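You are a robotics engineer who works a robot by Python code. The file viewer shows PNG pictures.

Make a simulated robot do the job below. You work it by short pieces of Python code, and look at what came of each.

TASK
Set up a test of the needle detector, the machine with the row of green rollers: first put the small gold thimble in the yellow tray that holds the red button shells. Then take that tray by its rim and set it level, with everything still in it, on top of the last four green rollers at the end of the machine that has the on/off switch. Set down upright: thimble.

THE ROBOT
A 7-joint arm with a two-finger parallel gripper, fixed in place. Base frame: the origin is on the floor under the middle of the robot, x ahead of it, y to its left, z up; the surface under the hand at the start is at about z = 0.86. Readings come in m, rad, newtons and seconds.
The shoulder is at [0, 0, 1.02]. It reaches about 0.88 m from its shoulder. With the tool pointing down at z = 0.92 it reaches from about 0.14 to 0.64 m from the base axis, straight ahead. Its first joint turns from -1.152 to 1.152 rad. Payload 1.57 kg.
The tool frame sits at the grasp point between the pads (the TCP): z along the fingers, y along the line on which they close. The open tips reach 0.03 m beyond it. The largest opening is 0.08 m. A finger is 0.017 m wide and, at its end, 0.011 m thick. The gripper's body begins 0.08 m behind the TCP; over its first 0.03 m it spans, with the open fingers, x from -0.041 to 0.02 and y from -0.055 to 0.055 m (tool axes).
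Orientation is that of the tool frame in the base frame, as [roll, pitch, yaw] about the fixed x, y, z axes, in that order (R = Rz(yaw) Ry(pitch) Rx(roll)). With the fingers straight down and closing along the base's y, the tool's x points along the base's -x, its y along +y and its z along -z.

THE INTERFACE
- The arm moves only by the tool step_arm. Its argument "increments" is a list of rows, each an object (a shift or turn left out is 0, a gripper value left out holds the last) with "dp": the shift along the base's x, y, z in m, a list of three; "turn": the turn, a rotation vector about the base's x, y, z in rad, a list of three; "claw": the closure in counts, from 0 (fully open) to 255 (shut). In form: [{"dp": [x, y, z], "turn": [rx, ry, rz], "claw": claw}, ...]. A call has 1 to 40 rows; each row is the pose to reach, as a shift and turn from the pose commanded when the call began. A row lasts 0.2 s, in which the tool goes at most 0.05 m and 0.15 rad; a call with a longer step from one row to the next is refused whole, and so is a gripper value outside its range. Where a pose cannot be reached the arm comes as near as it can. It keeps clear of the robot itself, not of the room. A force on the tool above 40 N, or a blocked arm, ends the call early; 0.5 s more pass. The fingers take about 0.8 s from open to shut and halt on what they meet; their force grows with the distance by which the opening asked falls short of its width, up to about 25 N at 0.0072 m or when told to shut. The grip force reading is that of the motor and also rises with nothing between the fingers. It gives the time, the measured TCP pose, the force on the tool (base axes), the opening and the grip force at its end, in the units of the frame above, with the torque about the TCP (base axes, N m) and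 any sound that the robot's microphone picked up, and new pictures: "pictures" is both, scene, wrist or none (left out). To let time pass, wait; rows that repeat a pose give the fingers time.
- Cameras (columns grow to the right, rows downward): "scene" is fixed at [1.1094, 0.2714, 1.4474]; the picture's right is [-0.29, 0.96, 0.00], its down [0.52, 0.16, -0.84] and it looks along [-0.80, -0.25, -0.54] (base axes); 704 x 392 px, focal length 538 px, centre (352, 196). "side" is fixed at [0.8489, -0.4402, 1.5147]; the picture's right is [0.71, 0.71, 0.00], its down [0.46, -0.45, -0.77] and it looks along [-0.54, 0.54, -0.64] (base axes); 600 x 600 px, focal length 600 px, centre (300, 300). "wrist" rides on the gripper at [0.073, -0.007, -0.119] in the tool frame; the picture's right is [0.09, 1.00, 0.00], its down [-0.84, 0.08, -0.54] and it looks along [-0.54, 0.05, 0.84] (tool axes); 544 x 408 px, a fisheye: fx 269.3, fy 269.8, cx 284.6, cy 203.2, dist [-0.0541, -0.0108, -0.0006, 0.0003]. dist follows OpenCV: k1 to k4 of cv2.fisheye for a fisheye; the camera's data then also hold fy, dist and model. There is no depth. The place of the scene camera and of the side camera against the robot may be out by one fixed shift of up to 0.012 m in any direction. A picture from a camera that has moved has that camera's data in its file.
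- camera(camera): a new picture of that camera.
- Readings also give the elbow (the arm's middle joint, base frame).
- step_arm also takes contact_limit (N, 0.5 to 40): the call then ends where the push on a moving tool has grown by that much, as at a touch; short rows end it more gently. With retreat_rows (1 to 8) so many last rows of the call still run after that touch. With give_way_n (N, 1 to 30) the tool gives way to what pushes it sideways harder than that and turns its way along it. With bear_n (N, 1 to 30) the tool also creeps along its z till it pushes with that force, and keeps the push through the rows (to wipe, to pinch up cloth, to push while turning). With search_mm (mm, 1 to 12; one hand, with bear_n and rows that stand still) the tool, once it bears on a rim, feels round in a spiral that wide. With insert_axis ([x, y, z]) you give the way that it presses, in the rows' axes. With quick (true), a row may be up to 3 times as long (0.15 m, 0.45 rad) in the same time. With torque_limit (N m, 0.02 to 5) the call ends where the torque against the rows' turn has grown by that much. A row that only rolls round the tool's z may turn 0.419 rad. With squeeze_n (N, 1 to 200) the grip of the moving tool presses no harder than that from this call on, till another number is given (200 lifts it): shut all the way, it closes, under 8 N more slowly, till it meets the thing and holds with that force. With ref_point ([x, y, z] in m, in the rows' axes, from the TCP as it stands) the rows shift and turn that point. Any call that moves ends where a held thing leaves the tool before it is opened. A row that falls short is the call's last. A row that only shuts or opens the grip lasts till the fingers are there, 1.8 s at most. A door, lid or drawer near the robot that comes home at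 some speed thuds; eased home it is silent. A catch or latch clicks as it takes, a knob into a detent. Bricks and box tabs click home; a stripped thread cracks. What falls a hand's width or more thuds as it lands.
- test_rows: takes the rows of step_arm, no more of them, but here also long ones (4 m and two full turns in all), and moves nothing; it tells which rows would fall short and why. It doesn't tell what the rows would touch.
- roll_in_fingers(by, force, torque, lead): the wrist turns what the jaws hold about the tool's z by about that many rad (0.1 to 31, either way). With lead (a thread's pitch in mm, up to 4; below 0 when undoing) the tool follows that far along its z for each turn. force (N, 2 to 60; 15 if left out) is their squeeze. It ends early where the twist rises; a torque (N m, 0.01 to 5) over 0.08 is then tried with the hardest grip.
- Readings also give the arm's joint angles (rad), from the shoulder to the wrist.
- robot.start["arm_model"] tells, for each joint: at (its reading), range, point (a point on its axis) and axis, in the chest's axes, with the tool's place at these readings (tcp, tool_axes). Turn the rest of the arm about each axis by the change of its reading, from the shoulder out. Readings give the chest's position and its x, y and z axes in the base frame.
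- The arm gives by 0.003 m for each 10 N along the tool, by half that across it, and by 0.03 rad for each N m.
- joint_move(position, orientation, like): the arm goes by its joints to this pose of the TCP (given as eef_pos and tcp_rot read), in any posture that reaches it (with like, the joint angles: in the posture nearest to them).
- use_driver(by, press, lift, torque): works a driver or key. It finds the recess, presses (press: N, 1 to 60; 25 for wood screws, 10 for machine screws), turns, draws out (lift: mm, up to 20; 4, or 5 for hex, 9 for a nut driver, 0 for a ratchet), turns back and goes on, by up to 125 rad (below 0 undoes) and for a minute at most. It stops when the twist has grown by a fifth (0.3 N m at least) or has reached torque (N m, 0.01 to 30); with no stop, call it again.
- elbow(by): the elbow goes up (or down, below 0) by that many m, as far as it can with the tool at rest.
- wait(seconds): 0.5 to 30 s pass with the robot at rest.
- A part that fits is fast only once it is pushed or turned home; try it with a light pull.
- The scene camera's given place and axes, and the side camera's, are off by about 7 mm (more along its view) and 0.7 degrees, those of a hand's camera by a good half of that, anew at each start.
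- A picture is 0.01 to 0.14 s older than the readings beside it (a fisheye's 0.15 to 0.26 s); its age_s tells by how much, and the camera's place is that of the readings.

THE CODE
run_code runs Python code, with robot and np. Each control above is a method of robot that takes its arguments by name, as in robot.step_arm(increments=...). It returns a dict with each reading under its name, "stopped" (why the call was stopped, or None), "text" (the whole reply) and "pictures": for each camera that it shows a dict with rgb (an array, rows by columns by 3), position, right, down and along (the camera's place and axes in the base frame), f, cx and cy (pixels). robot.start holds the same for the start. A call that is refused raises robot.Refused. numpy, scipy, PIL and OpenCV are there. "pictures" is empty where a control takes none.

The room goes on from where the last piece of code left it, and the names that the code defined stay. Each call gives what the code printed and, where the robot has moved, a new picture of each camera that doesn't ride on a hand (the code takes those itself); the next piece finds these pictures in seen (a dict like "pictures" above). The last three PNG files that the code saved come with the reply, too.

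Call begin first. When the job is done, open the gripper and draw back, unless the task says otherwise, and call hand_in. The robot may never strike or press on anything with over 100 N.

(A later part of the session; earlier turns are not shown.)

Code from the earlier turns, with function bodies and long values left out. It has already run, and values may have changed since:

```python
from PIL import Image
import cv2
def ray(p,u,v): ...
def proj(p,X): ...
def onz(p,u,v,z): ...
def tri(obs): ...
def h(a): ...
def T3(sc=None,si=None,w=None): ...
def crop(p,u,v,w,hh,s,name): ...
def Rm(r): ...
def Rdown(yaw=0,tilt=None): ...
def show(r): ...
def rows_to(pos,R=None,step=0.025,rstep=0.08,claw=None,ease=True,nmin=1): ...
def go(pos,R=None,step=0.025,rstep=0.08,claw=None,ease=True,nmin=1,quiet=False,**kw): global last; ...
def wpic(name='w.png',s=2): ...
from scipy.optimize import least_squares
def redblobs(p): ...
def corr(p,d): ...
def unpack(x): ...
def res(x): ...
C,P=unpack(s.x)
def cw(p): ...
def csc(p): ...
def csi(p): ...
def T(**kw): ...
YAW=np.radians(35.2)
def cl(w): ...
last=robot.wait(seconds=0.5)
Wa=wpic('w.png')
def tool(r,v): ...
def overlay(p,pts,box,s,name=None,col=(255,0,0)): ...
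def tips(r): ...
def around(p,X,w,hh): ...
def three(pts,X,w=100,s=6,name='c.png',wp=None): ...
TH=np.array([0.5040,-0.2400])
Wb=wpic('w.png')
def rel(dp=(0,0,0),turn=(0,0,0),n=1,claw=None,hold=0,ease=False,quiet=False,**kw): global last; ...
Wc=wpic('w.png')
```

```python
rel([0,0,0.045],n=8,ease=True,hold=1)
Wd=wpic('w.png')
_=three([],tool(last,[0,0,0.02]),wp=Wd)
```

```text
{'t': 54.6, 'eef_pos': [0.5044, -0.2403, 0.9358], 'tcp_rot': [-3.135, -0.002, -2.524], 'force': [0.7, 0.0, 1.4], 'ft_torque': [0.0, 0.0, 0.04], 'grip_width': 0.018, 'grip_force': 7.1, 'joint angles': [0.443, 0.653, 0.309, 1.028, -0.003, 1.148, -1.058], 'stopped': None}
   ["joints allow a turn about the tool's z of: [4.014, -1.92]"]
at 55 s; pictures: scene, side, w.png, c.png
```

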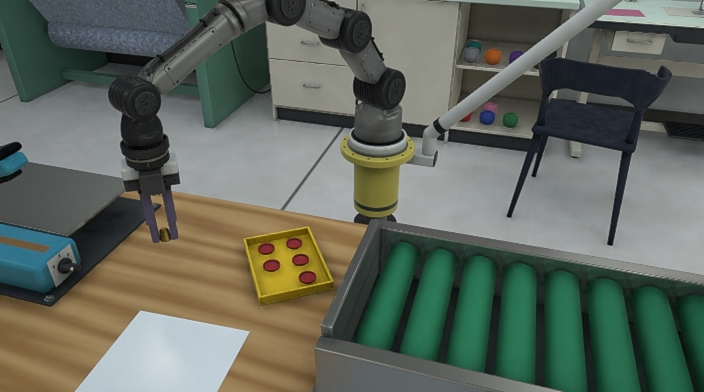

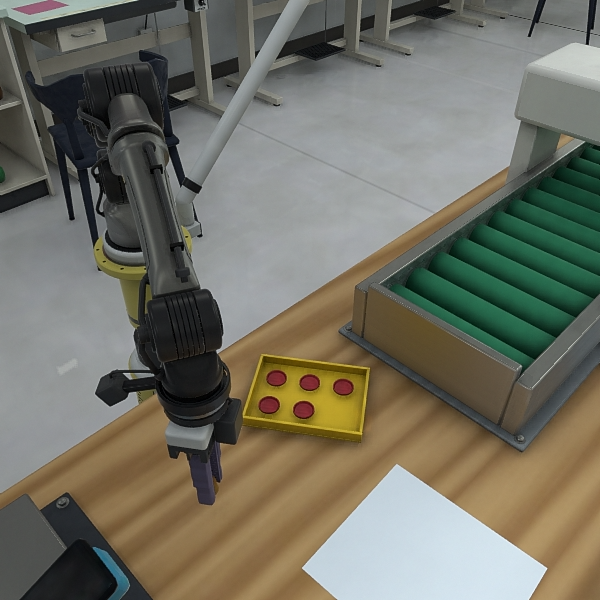

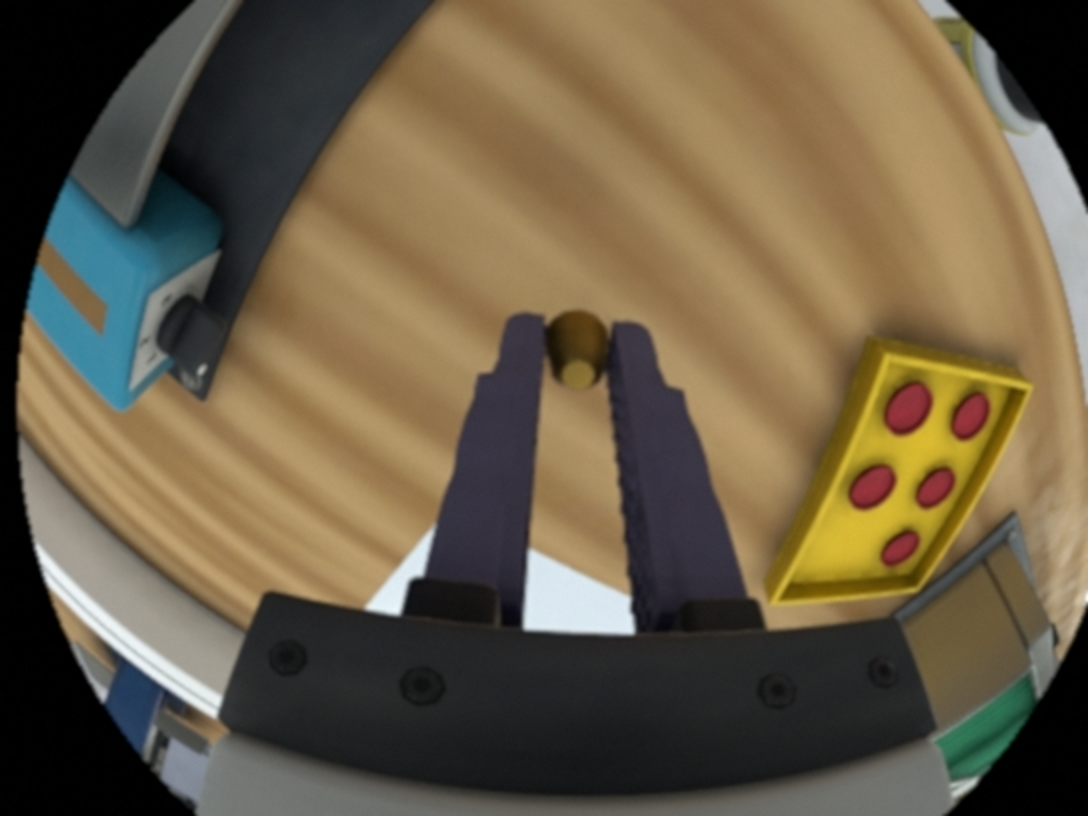

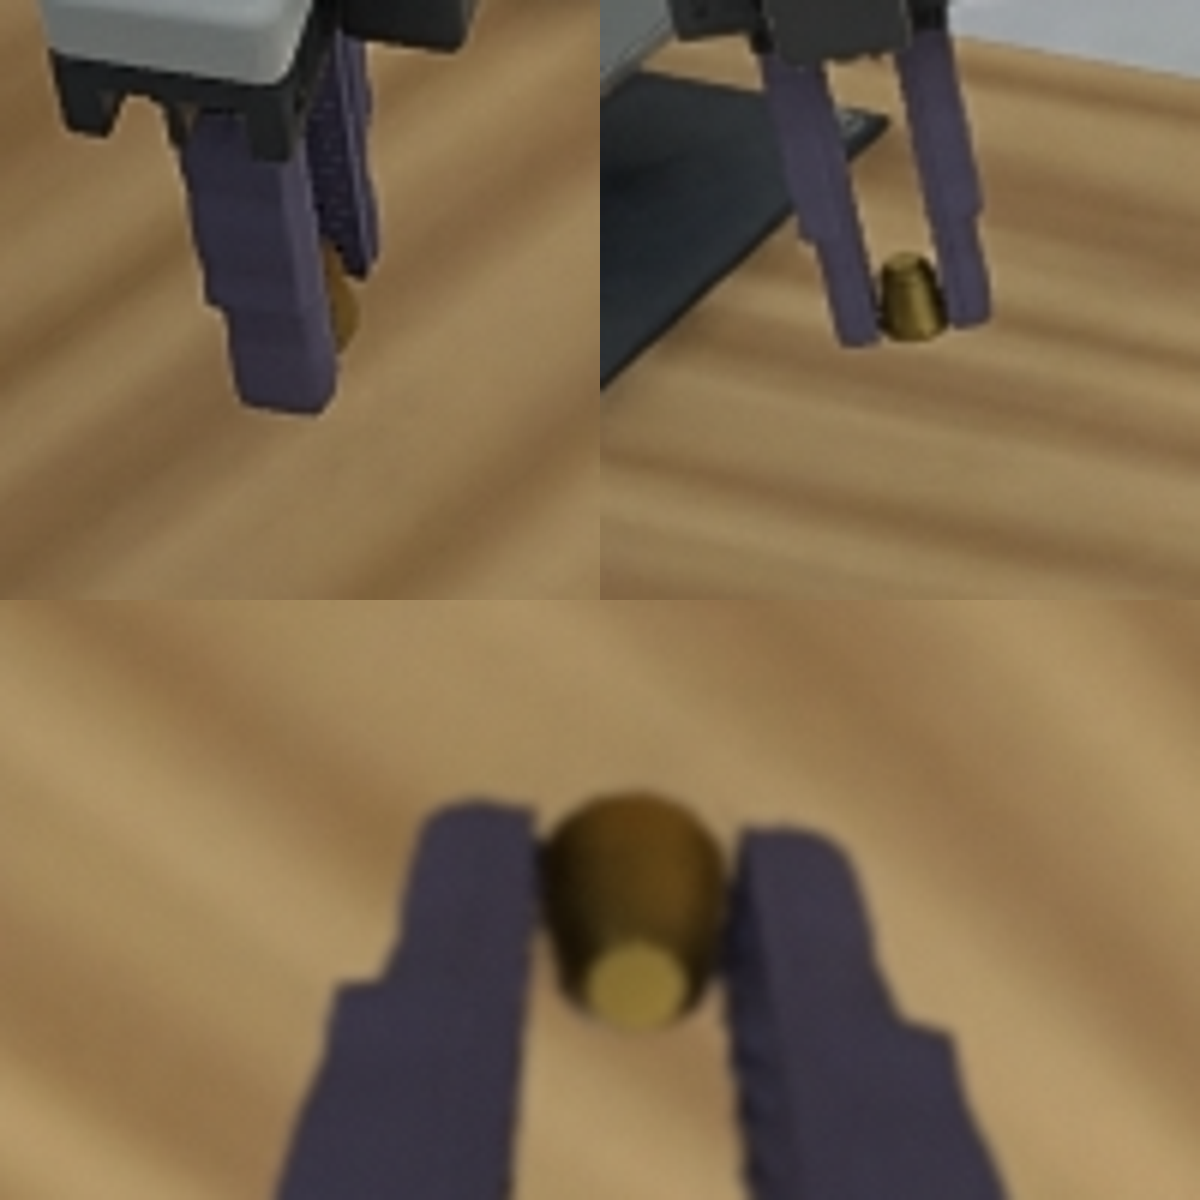

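```python
TC=np.mean([P[k][:2] for k in 'ABCD'],axis=0)
U=np.array([np.cos(YAW),np.sin(YAW)]);V=np.array([-np.sin(YAW),np.cos(YAW)])
SP=TC+0.043*U-0.023*V;print(TC,SP)
go([*SP,0.94],Rdown(YAW),step=0.018)
go([*SP,0.915],Rdown(YAW),step=0.008)
last=robot.wait(seconds=0.5)
We=wpic('w.png')
_=three([[*SP,0.867]],tool(last,[0,0,0.03]),wp=We)
```

```text
[ 0.46286357 -0.03799671] [ 0.51125875 -0.03200445]
{'t': 58.5, 'eef_pos': [0.5107, -0.0321, 0.9402], 'tcp_rot': [3.139, 0.002, -2.525], 'force': [-0.1, -0.5, 0.0], 'ft_torque': [0.0, 0.04, 0.0], 'grip_width': 0.018, 'grip_force': 7.0, 'joint angles': [0.061, 0.483, 0.389, 1.215, 0.003, 1.054, -0.679], 'stopped': None}
   ["joints allow a turn about the tool's z of: [3.665, -2.269]"]
{'t': 59.8, 'eef_pos': [0.5131, -0.0313, 0.9147], 'tcp_rot': [3.139, 0.002, -2.525], 'force': [-0.1, -0.6, 0.0], 'ft_torque': [-0.01, 0.0, 0.02], 'grip_width': 0.018, 'grip_force': 6.6, 'joint angles': [0.063, 0.506, 0.417, 1.223, 0.003, 0.997, -0.681], 'stopped': None}
   ["joints allow a turn about the tool's z of: [3.665, -2.269]"]
at 60 s; pictures: scene, side, w.png, c.png
```

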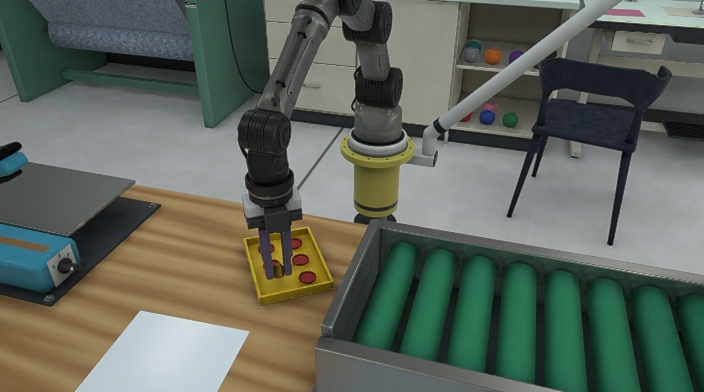

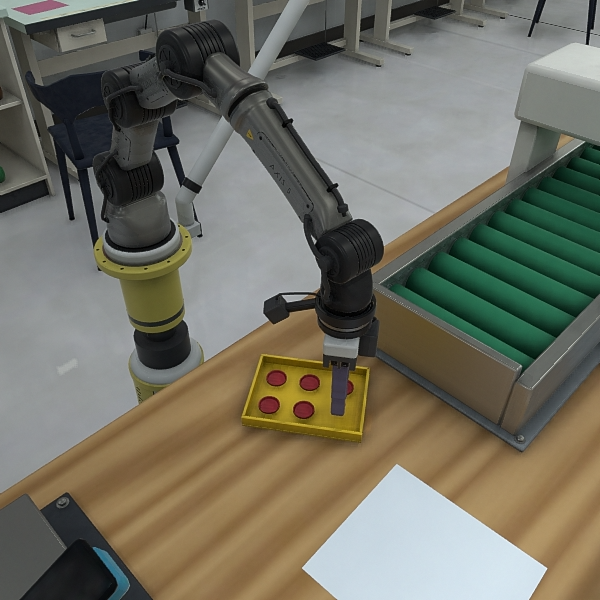

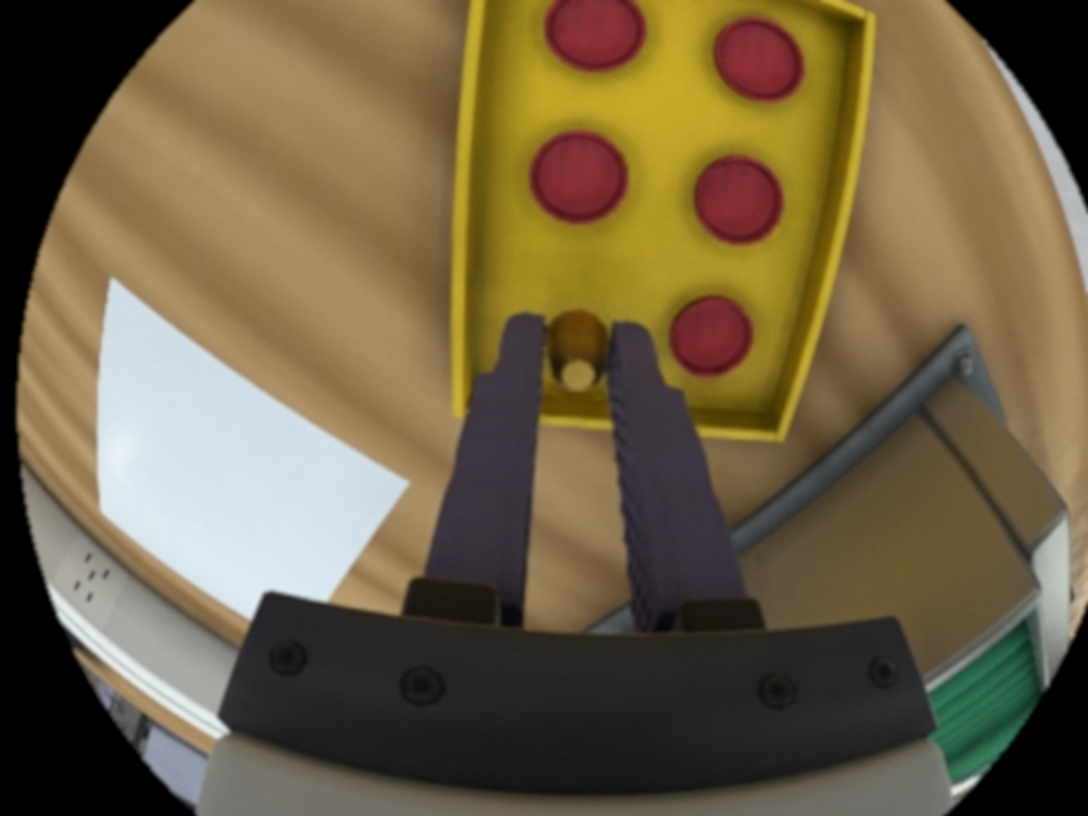

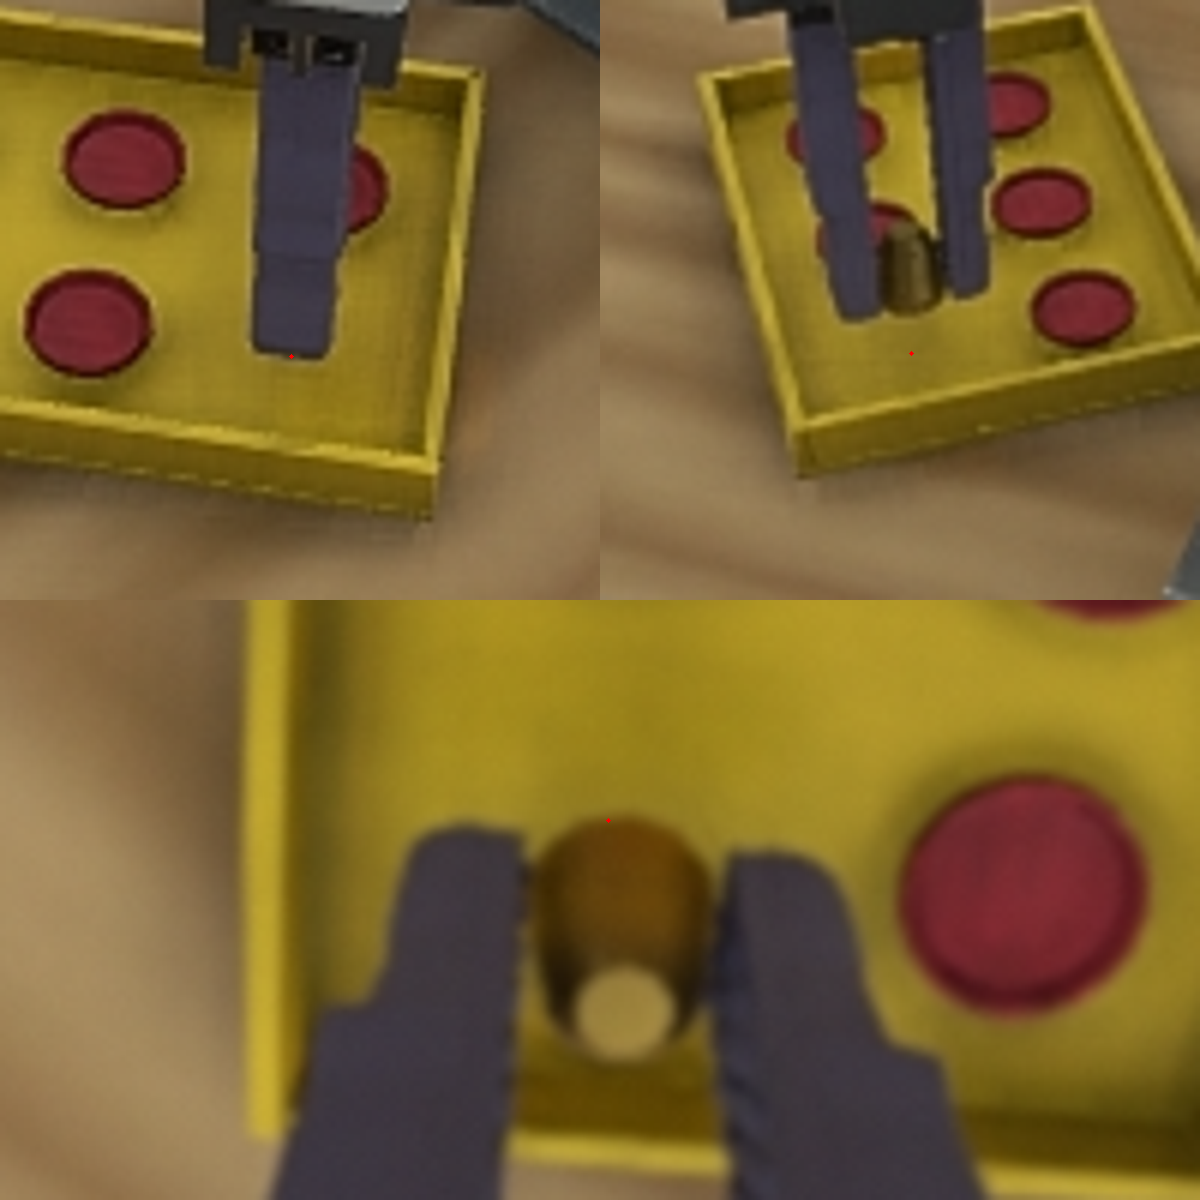

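```python
rel([-0.001,-0.0003,-0.014],n=4,ease=True)
rel([0,0,-0.010],n=12,contact_limit=2.0)
Wf=wpic('w.png')
_=three([],tool(last,[0,0,0.03]),wp=Wf)
```

```text
{'t': 61.4, 'eef_pos': [0.5104, -0.0321, 0.9014], 'tcp_rot': [3.139, 0.002, -2.525], 'force': [-0.2, 0.5, -0.8], 'ft_torque': [0.04, -0.01, -0.04], 'grip_width': 0.018, 'grip_force': 7.1, 'joint angles': [0.063, 0.515, 0.435, 1.232, 0.003, 0.963, -0.681], 'stopped': None}
   ["joints allow a turn about the tool's z of: [3.665, -2.269]"]
{'t': 63.9, 'eef_pos': [0.5115, -0.032, 0.8951], 'tcp_rot': [3.139, 0.002, -2.525], 'force': [-0.4, 0.0, -0.2], 'ft_torque': [-0.03, 0.03, 0.0], 'grip_width': 0.018, 'grip_force': 6.9, 'joint angles': [0.063, 0.522, 0.44, 1.234, 0.003, 0.949, -0.681], 'stopped': "stopped in row 10: the force on the tool changed by as much as was asked; the commanded pose now lies on the row's line, as far along as the tool got"}
   ["joints allow a turn about the tool's z of: [3.665, -2.269]", "stopped in row 10: the force on the tool changed by as much as was asked; the commanded pose now lies on the row's line, as far along as the tool got"]
at 64 s; pictures: scene, side, w.png, c.png
```

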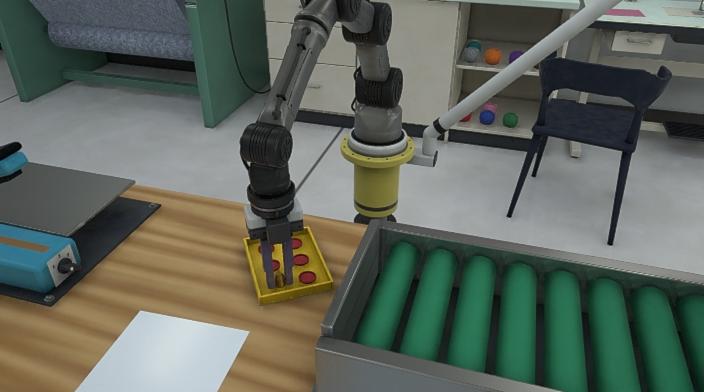

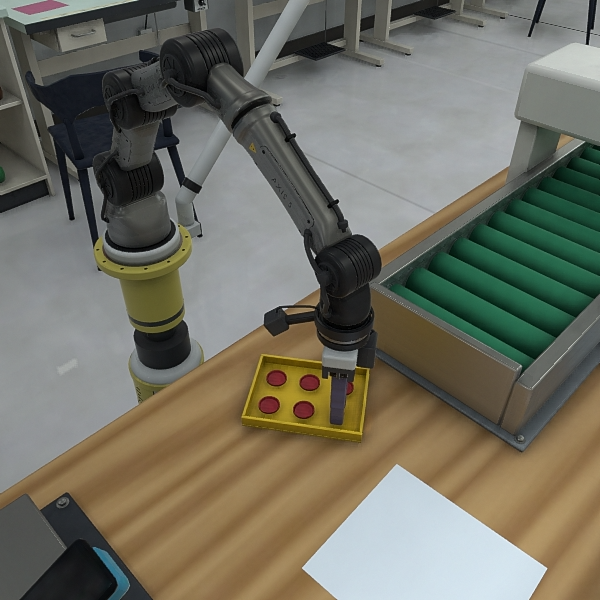

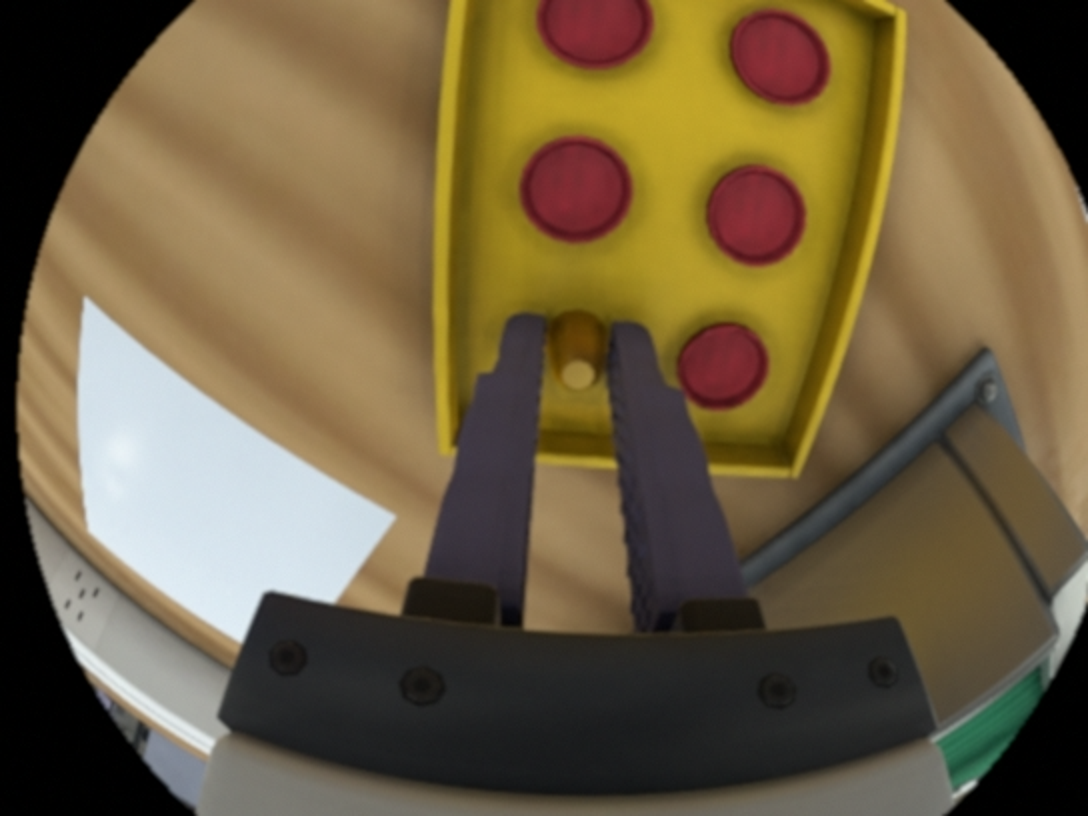

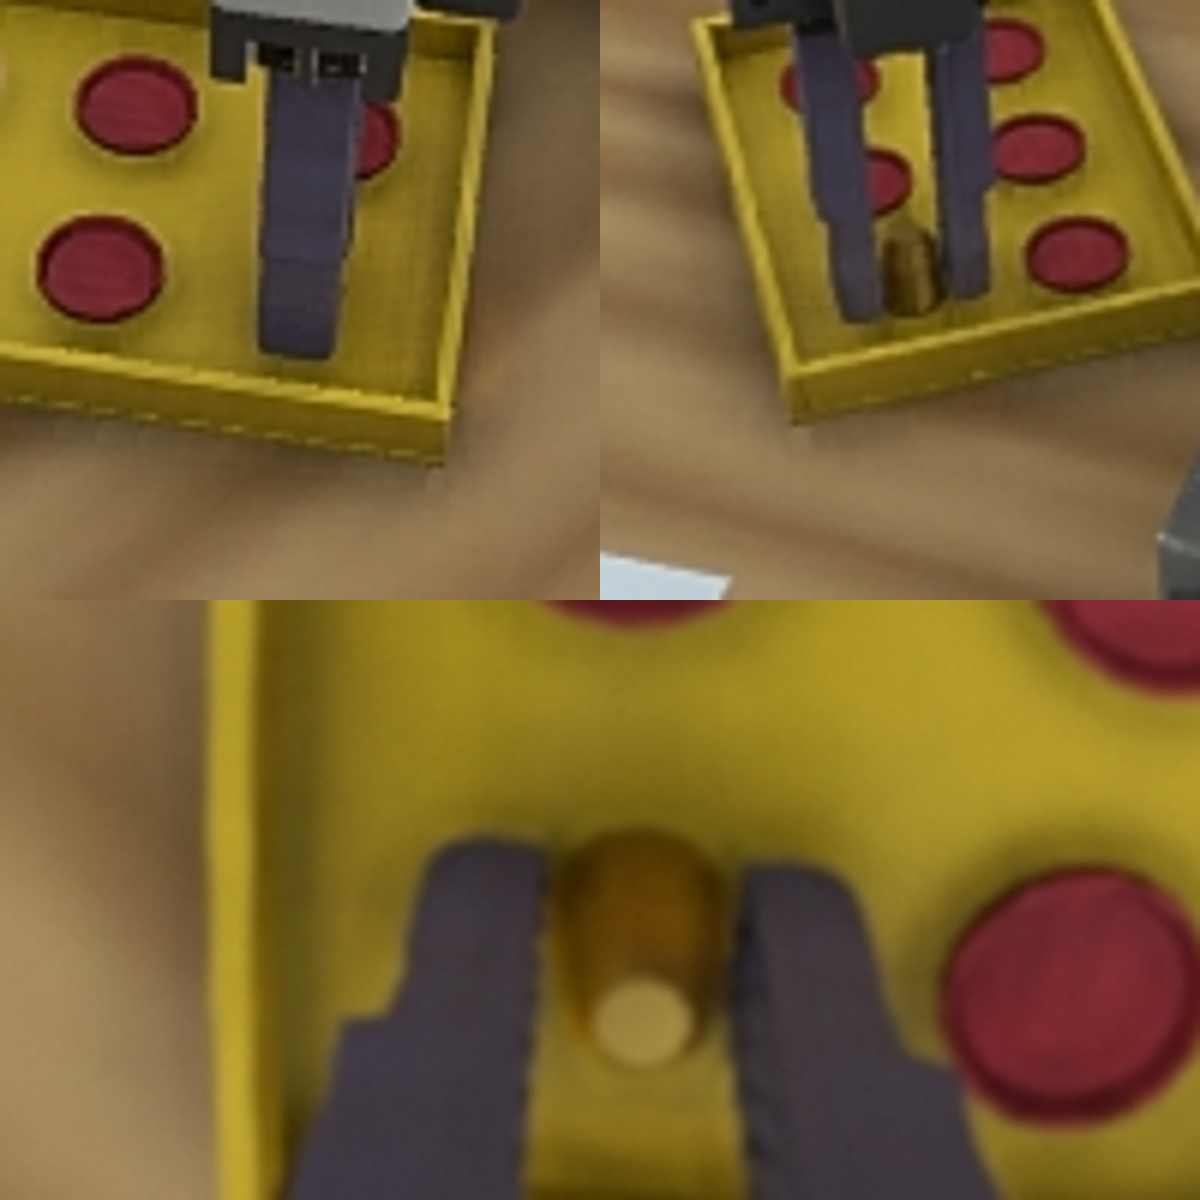

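```python
rel(claw=cl(0.027),hold=4)
rel([0,0,0.03],n=8,ease=True)
rel([0,0,0.04],n=4,ease=True,hold=2)
Wg=wpic('w.png')
_=three([],[*SP,0.875],wp=Wg)
```

```text
{'t': 65.3, 'eef_pos': [0.5115, -0.0321, 0.8951], 'tcp_rot': [3.137, -0.001, -2.534], 'force': [0.1, -0.4, -0.4], 'ft_torque': [0.0, -0.02, 0.01], 'grip_width': 0.027, 'grip_force': 0.1, 'joint angles': [0.063, 0.522, 0.44, 1.234, 0.003, 0.949, -0.672], 'stopped': None}
   ['mean force: [0.3, 0.09, -0.1]', "joints allow a turn about the tool's z of: [3.665, -2.269]"]
{'t': 67.2, 'eef_pos': [0.5108, -0.0314, 0.926], 'tcp_rot': [3.137, -0.001, -2.534], 'force': [0.8, 0.3, 0.9], 'ft_torque': [0.0, 0.0, 0.0], 'grip_width': 0.027, 'grip_force': 0.1, 'joint angles': [0.063, 0.492, 0.407, 1.225, 0.003, 1.019, -0.672], 'stopped': None}
   ["joints allow a turn about the tool's z of: [3.665, -2.269]"]
{'t': 68.7, 'eef_pos': [0.5106, -0.0308, 0.9654], 'tcp_rot': [3.137, -0.001, -2.534], 'force': [0.6, -0.3, 0.5], 'ft_torque': [0.05, 0.01, 0.01], 'grip_width': 0.027, 'grip_force': 0.0, 'joint angles': [0.061, 0.469, 0.36, 1.199, 0.003, 1.117, -0.67], 'stopped': None}
   ['mean force: [-0.27, 0.07, -0.13]', "joints allow a turn about the tool's z of: [3.665, -2.269]"]
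at 69 s; pictures: scene, side, w.png, c.png
```

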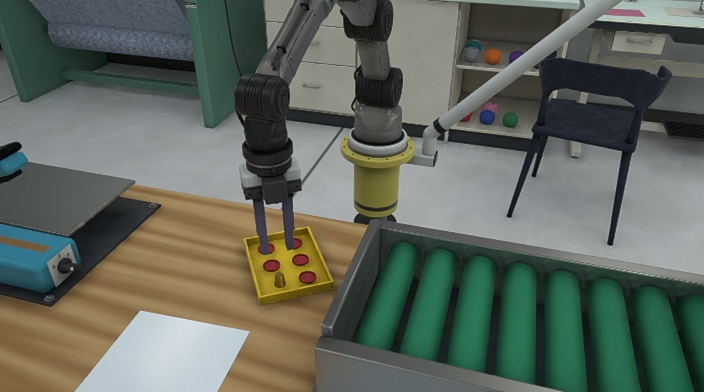

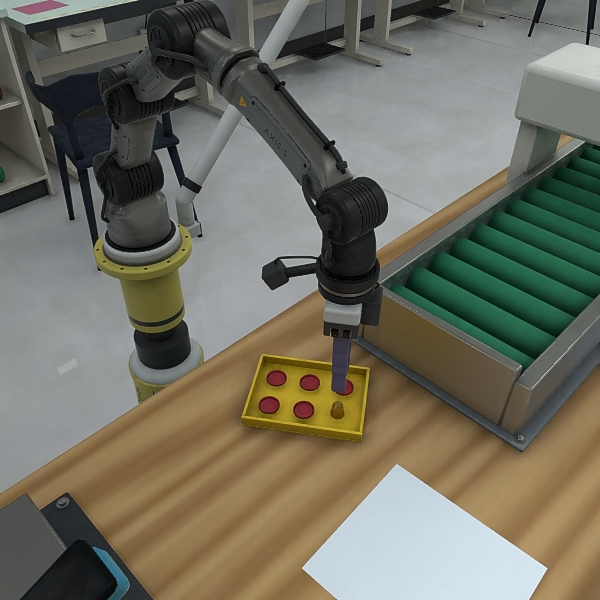

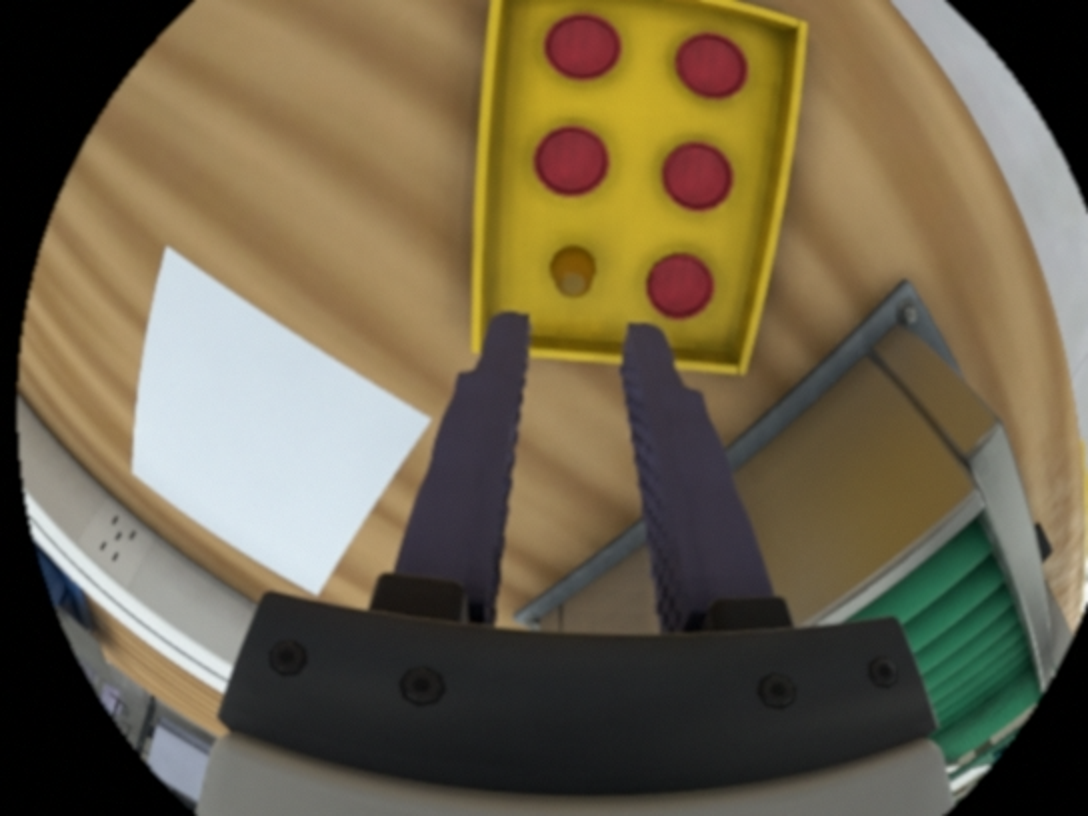

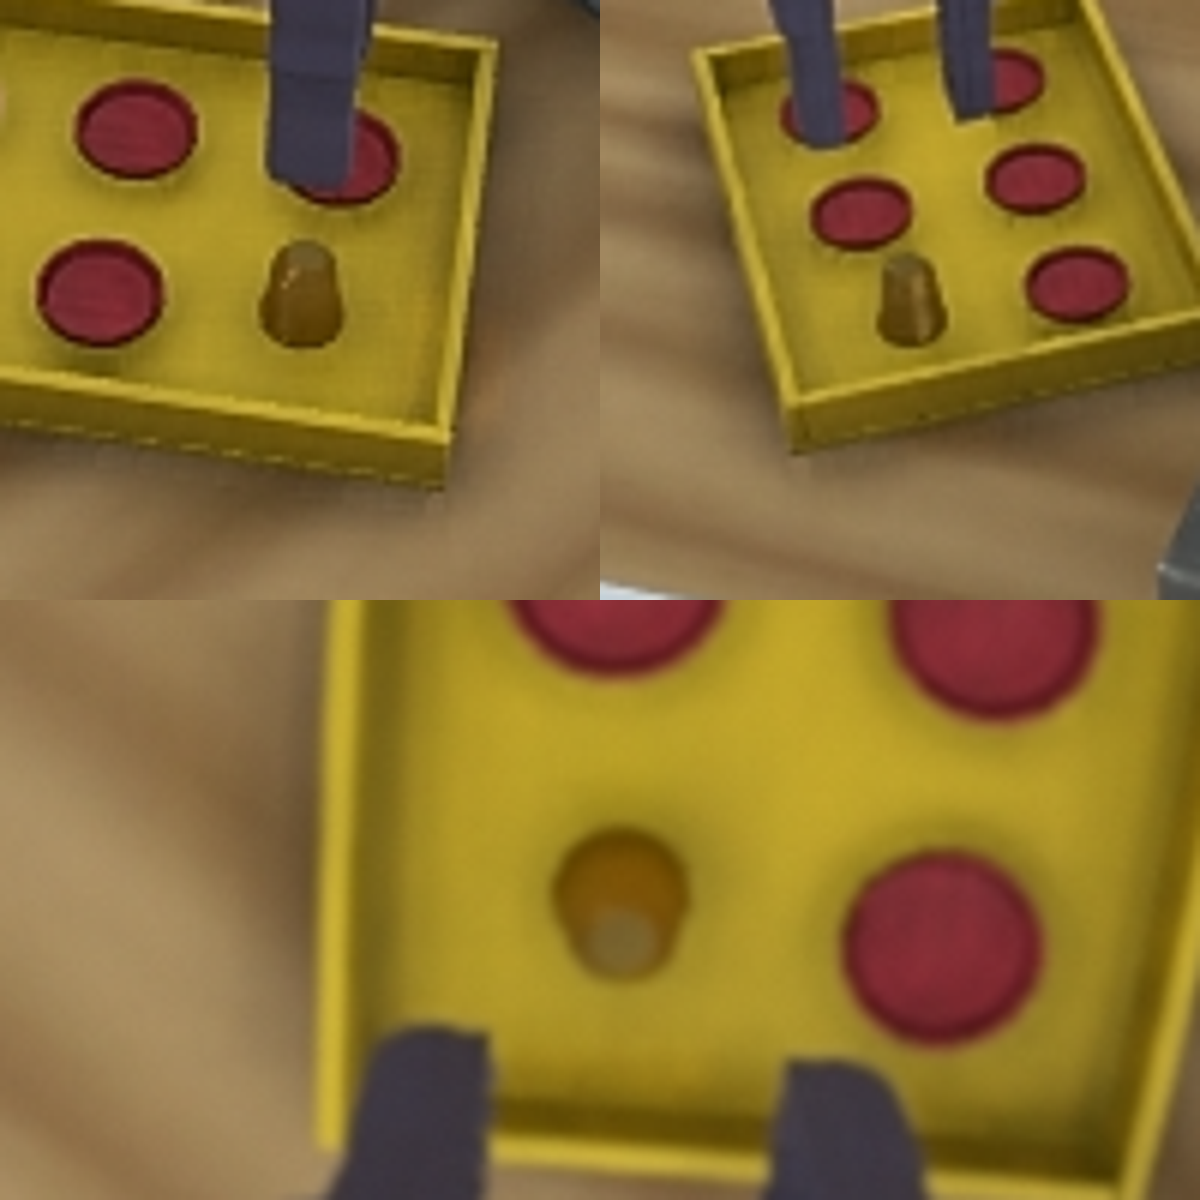

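```python
def green(p):
    a=p['rgb'].astype(float); return a[...,1]-0.5*(a[...,0]+a[...,2])
# print green runs along some rows
for c,rowsv in dict(W3=[60,100,150],W4=[40,100,150],W1=[220,260],SC=[280,320]).items():
    g=green(C[c])
    for v in rowsv:
        s=g[v-1:v+2].mean(0); m=s>14
        e=np.flatnonzero(np.diff(m.astype(int)))
        ed=[round(i+(14-s[i])/(s[i+1]-s[i]),1) for i in e]
        print(c,v,ed)
print('rail near corner', T(W3=(406,18),W1=(436,352),W5=(971,291),SI=(711,573),W0=(848,176)))
print('rail far outer corner', T(W3=(410,454),W4=(495,448),SC=(632,695),SI=(1058,778)))
print('endwall near inner', T(W3=(416,57),W0=(874,222),SI=(752,566),W5=(996,367)))
print('endwall far inner', T(W4=(517,430),SI=(1044,733),SC=(664,657)))
```

```text
W3 60 [np.float64(93.8), np.float64(116.8), np.float64(129.5), np.float64(151.5), np.float64(166.4), np.float64(182.1), np.float64(234.4), np.float64(274.6), np.float64(283.4), np.float64(326.0), np.float64(334.7), np.float64(375.4), np.float64(381.8), np.float64(418.1)]
W3 100 [np.float64(117.6), np.float64(149.2), np.float64(231.7), np.float64(271.4), np.float64(279.4), np.float64(321.4), np.float64(328.8), np.float64(369.6), np.float64(374.6), np.float64(413.7), np.float64(415.1), np.float64(505.9)]
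W3 150 [np.float64(14.4), np.float64(21.3), np.float64(230.3), np.float64(267.6), np.float64(274.9), np.float64(314.2), np.float64(320.9), np.float64(360.1), np.float64(364.5), np.float64(402.4), np.float64(403.8)]
W4 40 [np.float64(117.2), np.float64(186.2), np.float64(189.4), np.float64(215.9), np.float64(295.0), np.float64(342.2), np.float64(351.3), np.float64(399.0), np.float64(404.2), np.float64(446.6), np.float64(449.7), np.float64(475.7)]
W4 100 [np.float64(288.8), np.float64(334.4), np.float64(342.9), np.float64(389.8), np.float64(394.4), np.float64(541.8)]
W4 150 [np.float64(13.4), np.float64(20.0), np.float64(24.3), np.float64(30.4), np.float64(283.1), np.float64(326.7), np.float64(334.4), np.float64(379.5), np.float64(383.3)]
W1 220 [np.float64(37.6), np.float64(46.8), np.float64(233.3), np.float64(264.0), np.float64(269.2), np.float64(301.9), np.float64(306.6), np.float64(339.3), np.float64(342.8), np.float64(364.9), np.float64(413.3), np.float64(508.0)]
W1 260 [np.float64(14.7), np.float64(17.5), np.float64(234.5), np.float64(261.8), np.float64(266.1), np.float64(295.4), np.float64(299.6), np.float64(329.6), np.float64(331.2), np.float64(380.2), np.float64(435.9), np.float64(506.4)]
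SC 280 [np.float64(17.3), np.float64(19.5), np.float64(20.2), np.float64(50.3), np.float64(252.4), np.float64(298.9), np.float64(315.2), np.float64(333.3), np.float64(377.6), np.float64(411.9), np.float64(419.0), np.float64(453.8), np.float64(460.3), np.float64(495.1), np.float64(502.1), np.float64(536.7), np.float64(544.1), np.float64(578.3), np.float64(591.9), np.float64(617.0), np.float64(620.0), np.float64(623.6), np.float64(634.5), np.float64(650.7), np.float64(651.2), np.float64(658.8)]
SC 320 [np.float64(362.0), np.float64(399.7), np.float64(407.0), np.float64(445.2), np.float64(452.8), np.float64(490.6), np.float64(498.3), np.float64(536.0), np.float64(543.8), np.float64(582.0), np.float64(588.5), np.float64(628.2), np.float64(633.6), np.float64(674.4), np.float64(678.5)]
rail near corner (array([0.4207, 0.1072, 0.9575]), [[5.4, 1.0], [-8.3, -1.5], [1.4, -1.3], [2.8, 1.5], [2.8, -0.6]])
rail far outer corner (array([0.6974, 0.103 , 0.9629]), [[0.0, -0.5], [-0.0, -0.6], [-0.7, -0.1], [1.2, -0.5]])
endwall near inner (array([0.4444, 0.1154, 0.9764]), [[1.2, -1.1], [-0.7, 0.2], [-0.4, -0.4], [-0.6, 1.7]])
endwall far inner (array([0.6754, 0.1161, 0.976 ]), [[0.3, -0.0], [-0.2, -0.4], [-0.5, 0.3]])
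at 69 s; pictures: none, as the robot has not moved
```

```python
E=[('W3',60,[234.4,274.6,283.4,326.0,334.7,375.4,381.8]),('W3',100,[231.7,271.4,279.4,321.4,328.8,369.6,374.6]),('W3',150,[230.3,267.6,274.9,314.2,320.9,360.1,364.5]),
('W4',40,[295.0,342.2,351.3,399.0,404.2]),('W4',100,[288.8,334.4,342.9,389.8]),('W4',150,[283.1,326.7,334.4,379.5]),
('W1',220,[233.3,264.0,269.2,301.9,306.6,339.3]),('W1',260,[234.5,261.8,266.1,295.4,299.6]),
('SC',280,[377.6,411.9,419.0,453.8,460.3,495.1,502.1,536.7,544.1]),('SC',320,[362.0,399.7,407.0,445.2,452.8,490.6,498.3,536.0,543.8])]
def rres(x):
    y0,pt,z,r,yw=x
    a=np.array([np.cos(yw),np.sin(yw),0]);out=[]
    for c,v,us in E:
        for i,u in enumerate(us):
            o,d=ray(C[c],u,v); n=np.cross(a,d); n/=np.linalg.norm(n)
            if n[1]<0:n=-n
            ax=np.array([0.56,y0+pt*(i//2),z])
            out.append((o-ax)@n-(r if i%2 else -r))
    return np.array(out)*1000
s2=least_squares(rres,[0.16,0.052,0.91,0.022,0],loss='soft_l1');print(s2.x.round(4),np.sqrt((s2.fun**2).mean()))
y0,pt,zr,rr_,yw=s2.x
print('rollers y',y0+pt*np.arange(5),'top',zr+rr_)
for c,uv in [('W3',(600,25)),('W3',(600,62)),('W3',(600,448)),('W3',(600,468)),('W1',(600,368)),('W1',(600,392)),('W4',(700,447)),('W4',(700,464))]:
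    print(c,uv,onz(C[c],h(uv[0]),h(uv[1]),0.964).round(4))
yc=y0+1.5*pt
pts=[[0.56+sx*0.06*t,yc+sy*0.08,zr+rr_] for sx in(-1,1) for sy in (-1,1) for t in np.linspace(0,1,10)]+[[0.56+sx*0.06,yc+sy*0.08*t,zr+rr_] for sx in(-1,1) for sy in (-1,1) for t in np.linspace(0,1,10)]
overlay(C['W3'],pts,(0,0,544,408),2,'a.png');overlay(C['SC'],pts,(0,0,704,392),2,'b.png');_=overlay(C['SI'],pts,(300,100,300,400),3,'c.png')
```

```text
[ 0.1584  0.0586  0.926   0.0243 -0.0033] 1.0778754542069084
rollers y [0.1583932  0.2169968  0.27560041 0.33420401 0.39280762] top 0.9502318757076504
W3 (600, 25) [0.4235 0.2036 0.964 ]
W3 (600, 62) [0.445  0.2055 0.964 ]
W3 (600, 448) [0.6796 0.2309 0.964 ]
W3 (600, 468) [0.6962 0.233  0.964 ]
W1 (600, 368) [0.4216 0.2263 0.964 ]
W1 (600, 392) [0.4394 0.2284 0.964 ]
W4 (700, 447) [0.6864 0.2166 0.964 ]
W4 (700, 464) [0.6984 0.2195 0.964 ]
at 69 s; pictures: a.png, b.png, c.png
```

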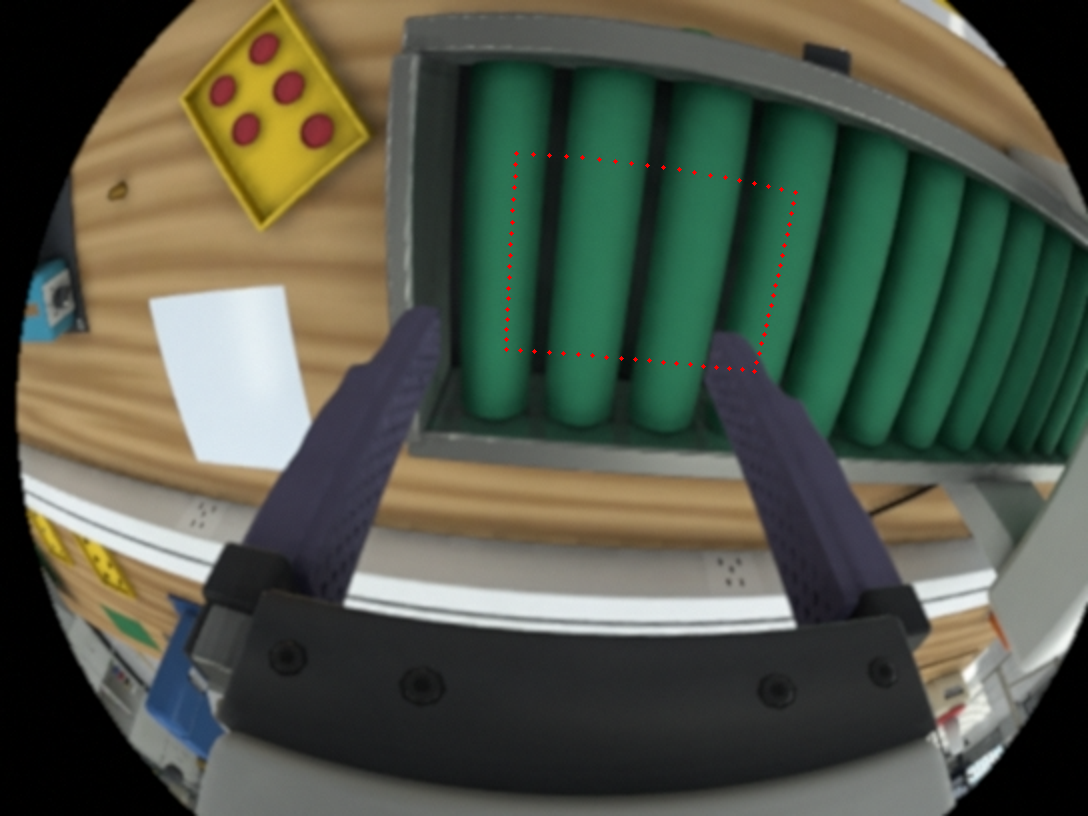

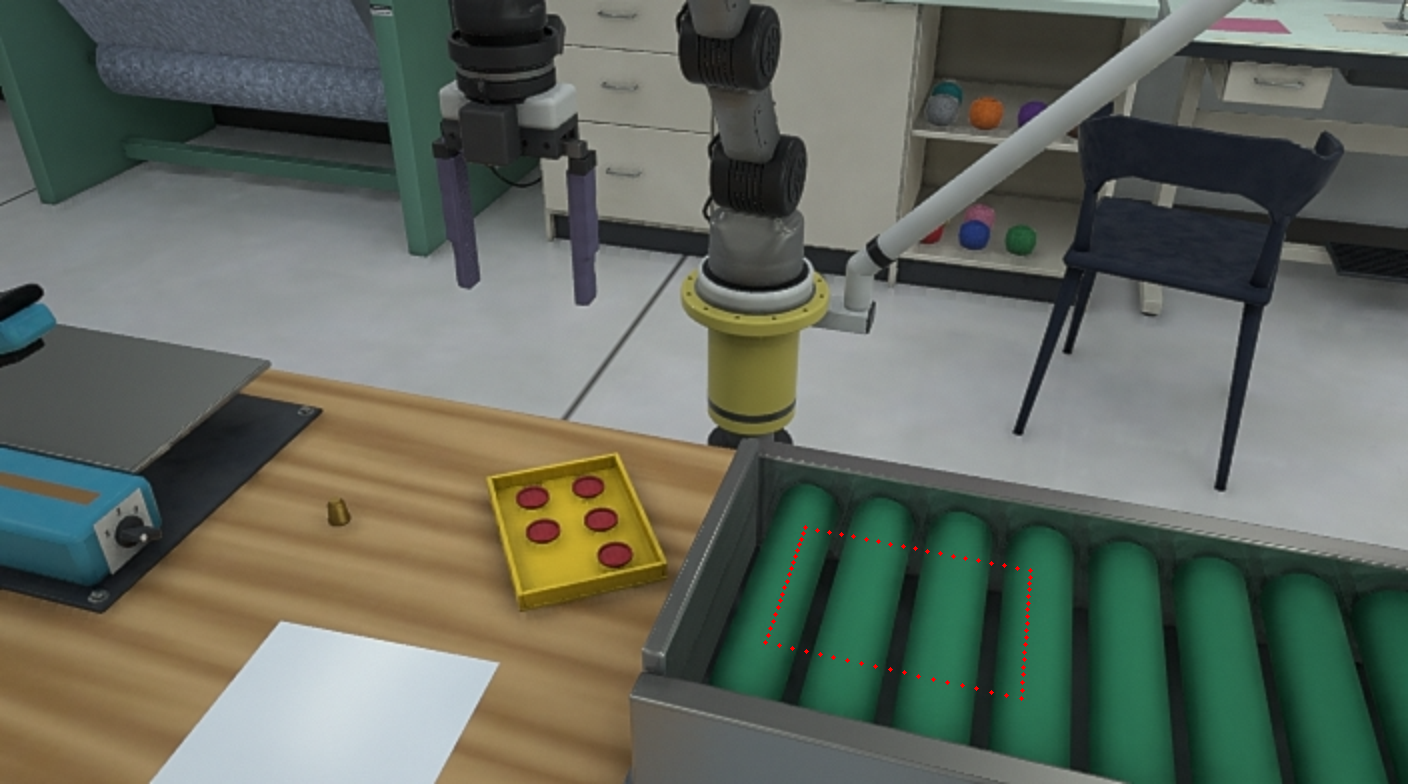

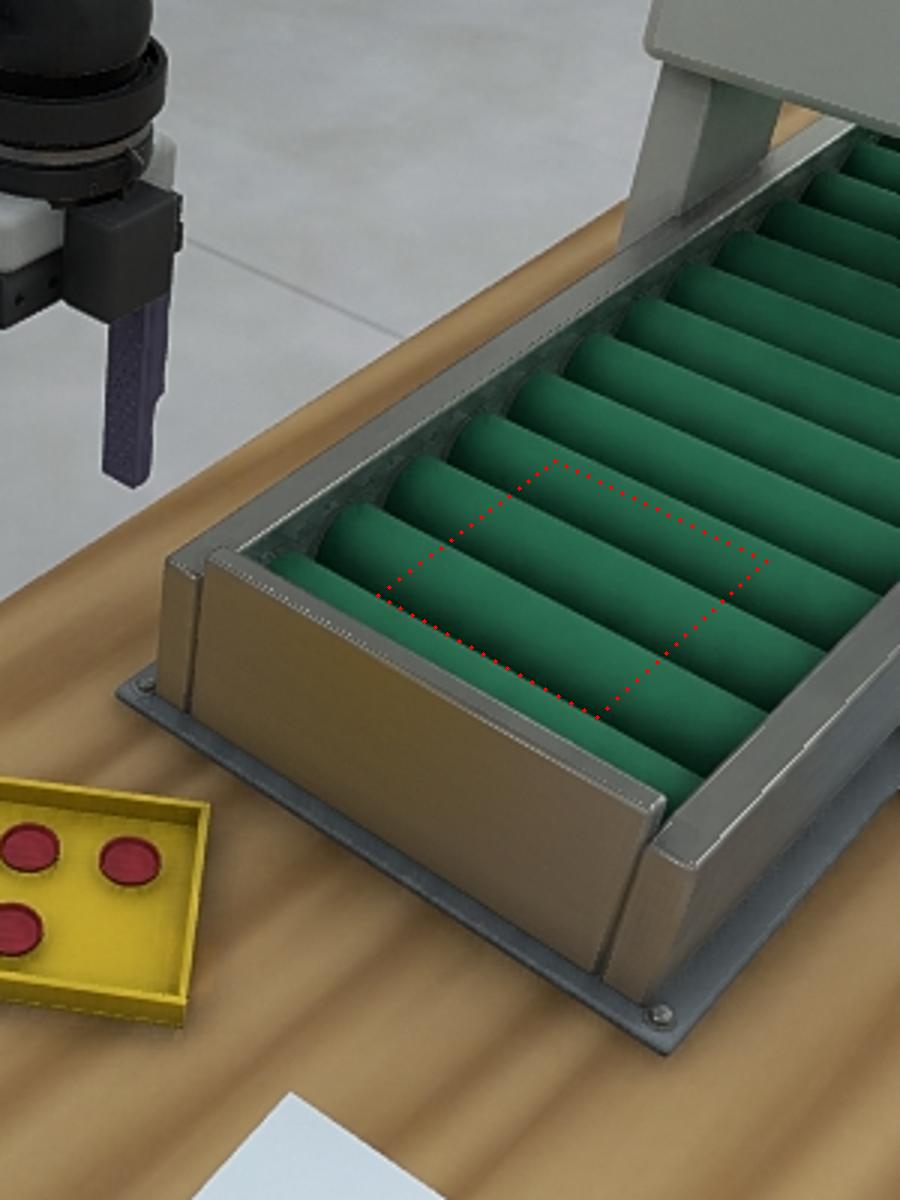

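```python
GP=TC-0.002*U+0.058*V;print(GP)
go([*GP,0.965],Rdown(YAW),claw=cl(0.012),step=0.02)
go([*GP,0.917],Rdown(YAW),step=0.01)
last=robot.wait(seconds=0.5);show(last)
p0=np.array(last['eef_pos'])
way=[([*GP,1.05],0),([0.50,0.10,1.05],np.pi/2-YAW),([0.502,0.244,1.05],np.pi/2-YAW),([0.502,0.244,0.975],np.pi/2-YAW)]
print(robot.test_rows(increments=[{'dp':(np.array(a)-p0).tolist(),'turn':[0,0,b]} for a,b in way])['text'])
Wh=wpic('w.png')
_=three([[*GP,0.8805]],tool(last,[0,0,0.03]),wp=Wh)
```

```text
[0.42779621 0.00824483]
{'t': 70.6, 'eef_pos': [0.4262, 0.0085, 0.9648], 'tcp_rot': [3.14, 0.003, -2.527], 'force': [-0.6, -0.1, 0.0], 'ft_torque': [0.0, 0.01, 0.03], 'grip_width': 0.0125, 'grip_force': 0.2, 'joint angles': [-0.017, 0.195, 0.476, 1.508, 0.002, 0.962, -0.597], 'stopped': None}
   ["joints allow a turn about the tool's z of: [3.491, -2.269]"]
{'t': 72.4, 'eef_pos': [0.4303, 0.0078, 0.9173], 'tcp_rot': [-3.139, -0.003, -2.523], 'force': [0.5, 0.1, 0.1], 'ft_torque': [-0.01, -0.02, 0.0], 'grip_width': 0.0125, 'grip_force': 0.0, 'joint angles': [-0.019, 0.243, 0.538, 1.524, -0.003, 0.838, -0.597], 'stopped': None}
   ["joints allow a turn about the tool's z of: [3.491, -2.269]"]
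{'t': 72.9, 'eef_pos': [0.4303, 0.0077, 0.9175], 'tcp_rot': [-3.139, -0.003, -2.523], 'force': [0.4, -0.6, 0.1], 'ft_torque': [0.04, 0.01, 0.0], 'grip_width': 0.0125, 'grip_force': 0.2, 'joint angles': [-0.019, 0.243, 0.538, 1.524, -0.003, 0.838, -0.597], 'stopped': None}
   ['mean force: [-0.01, 0.02, 0.07]']
every row is in reach
at 73 s; pictures: scene, side, w.png, c.png
```

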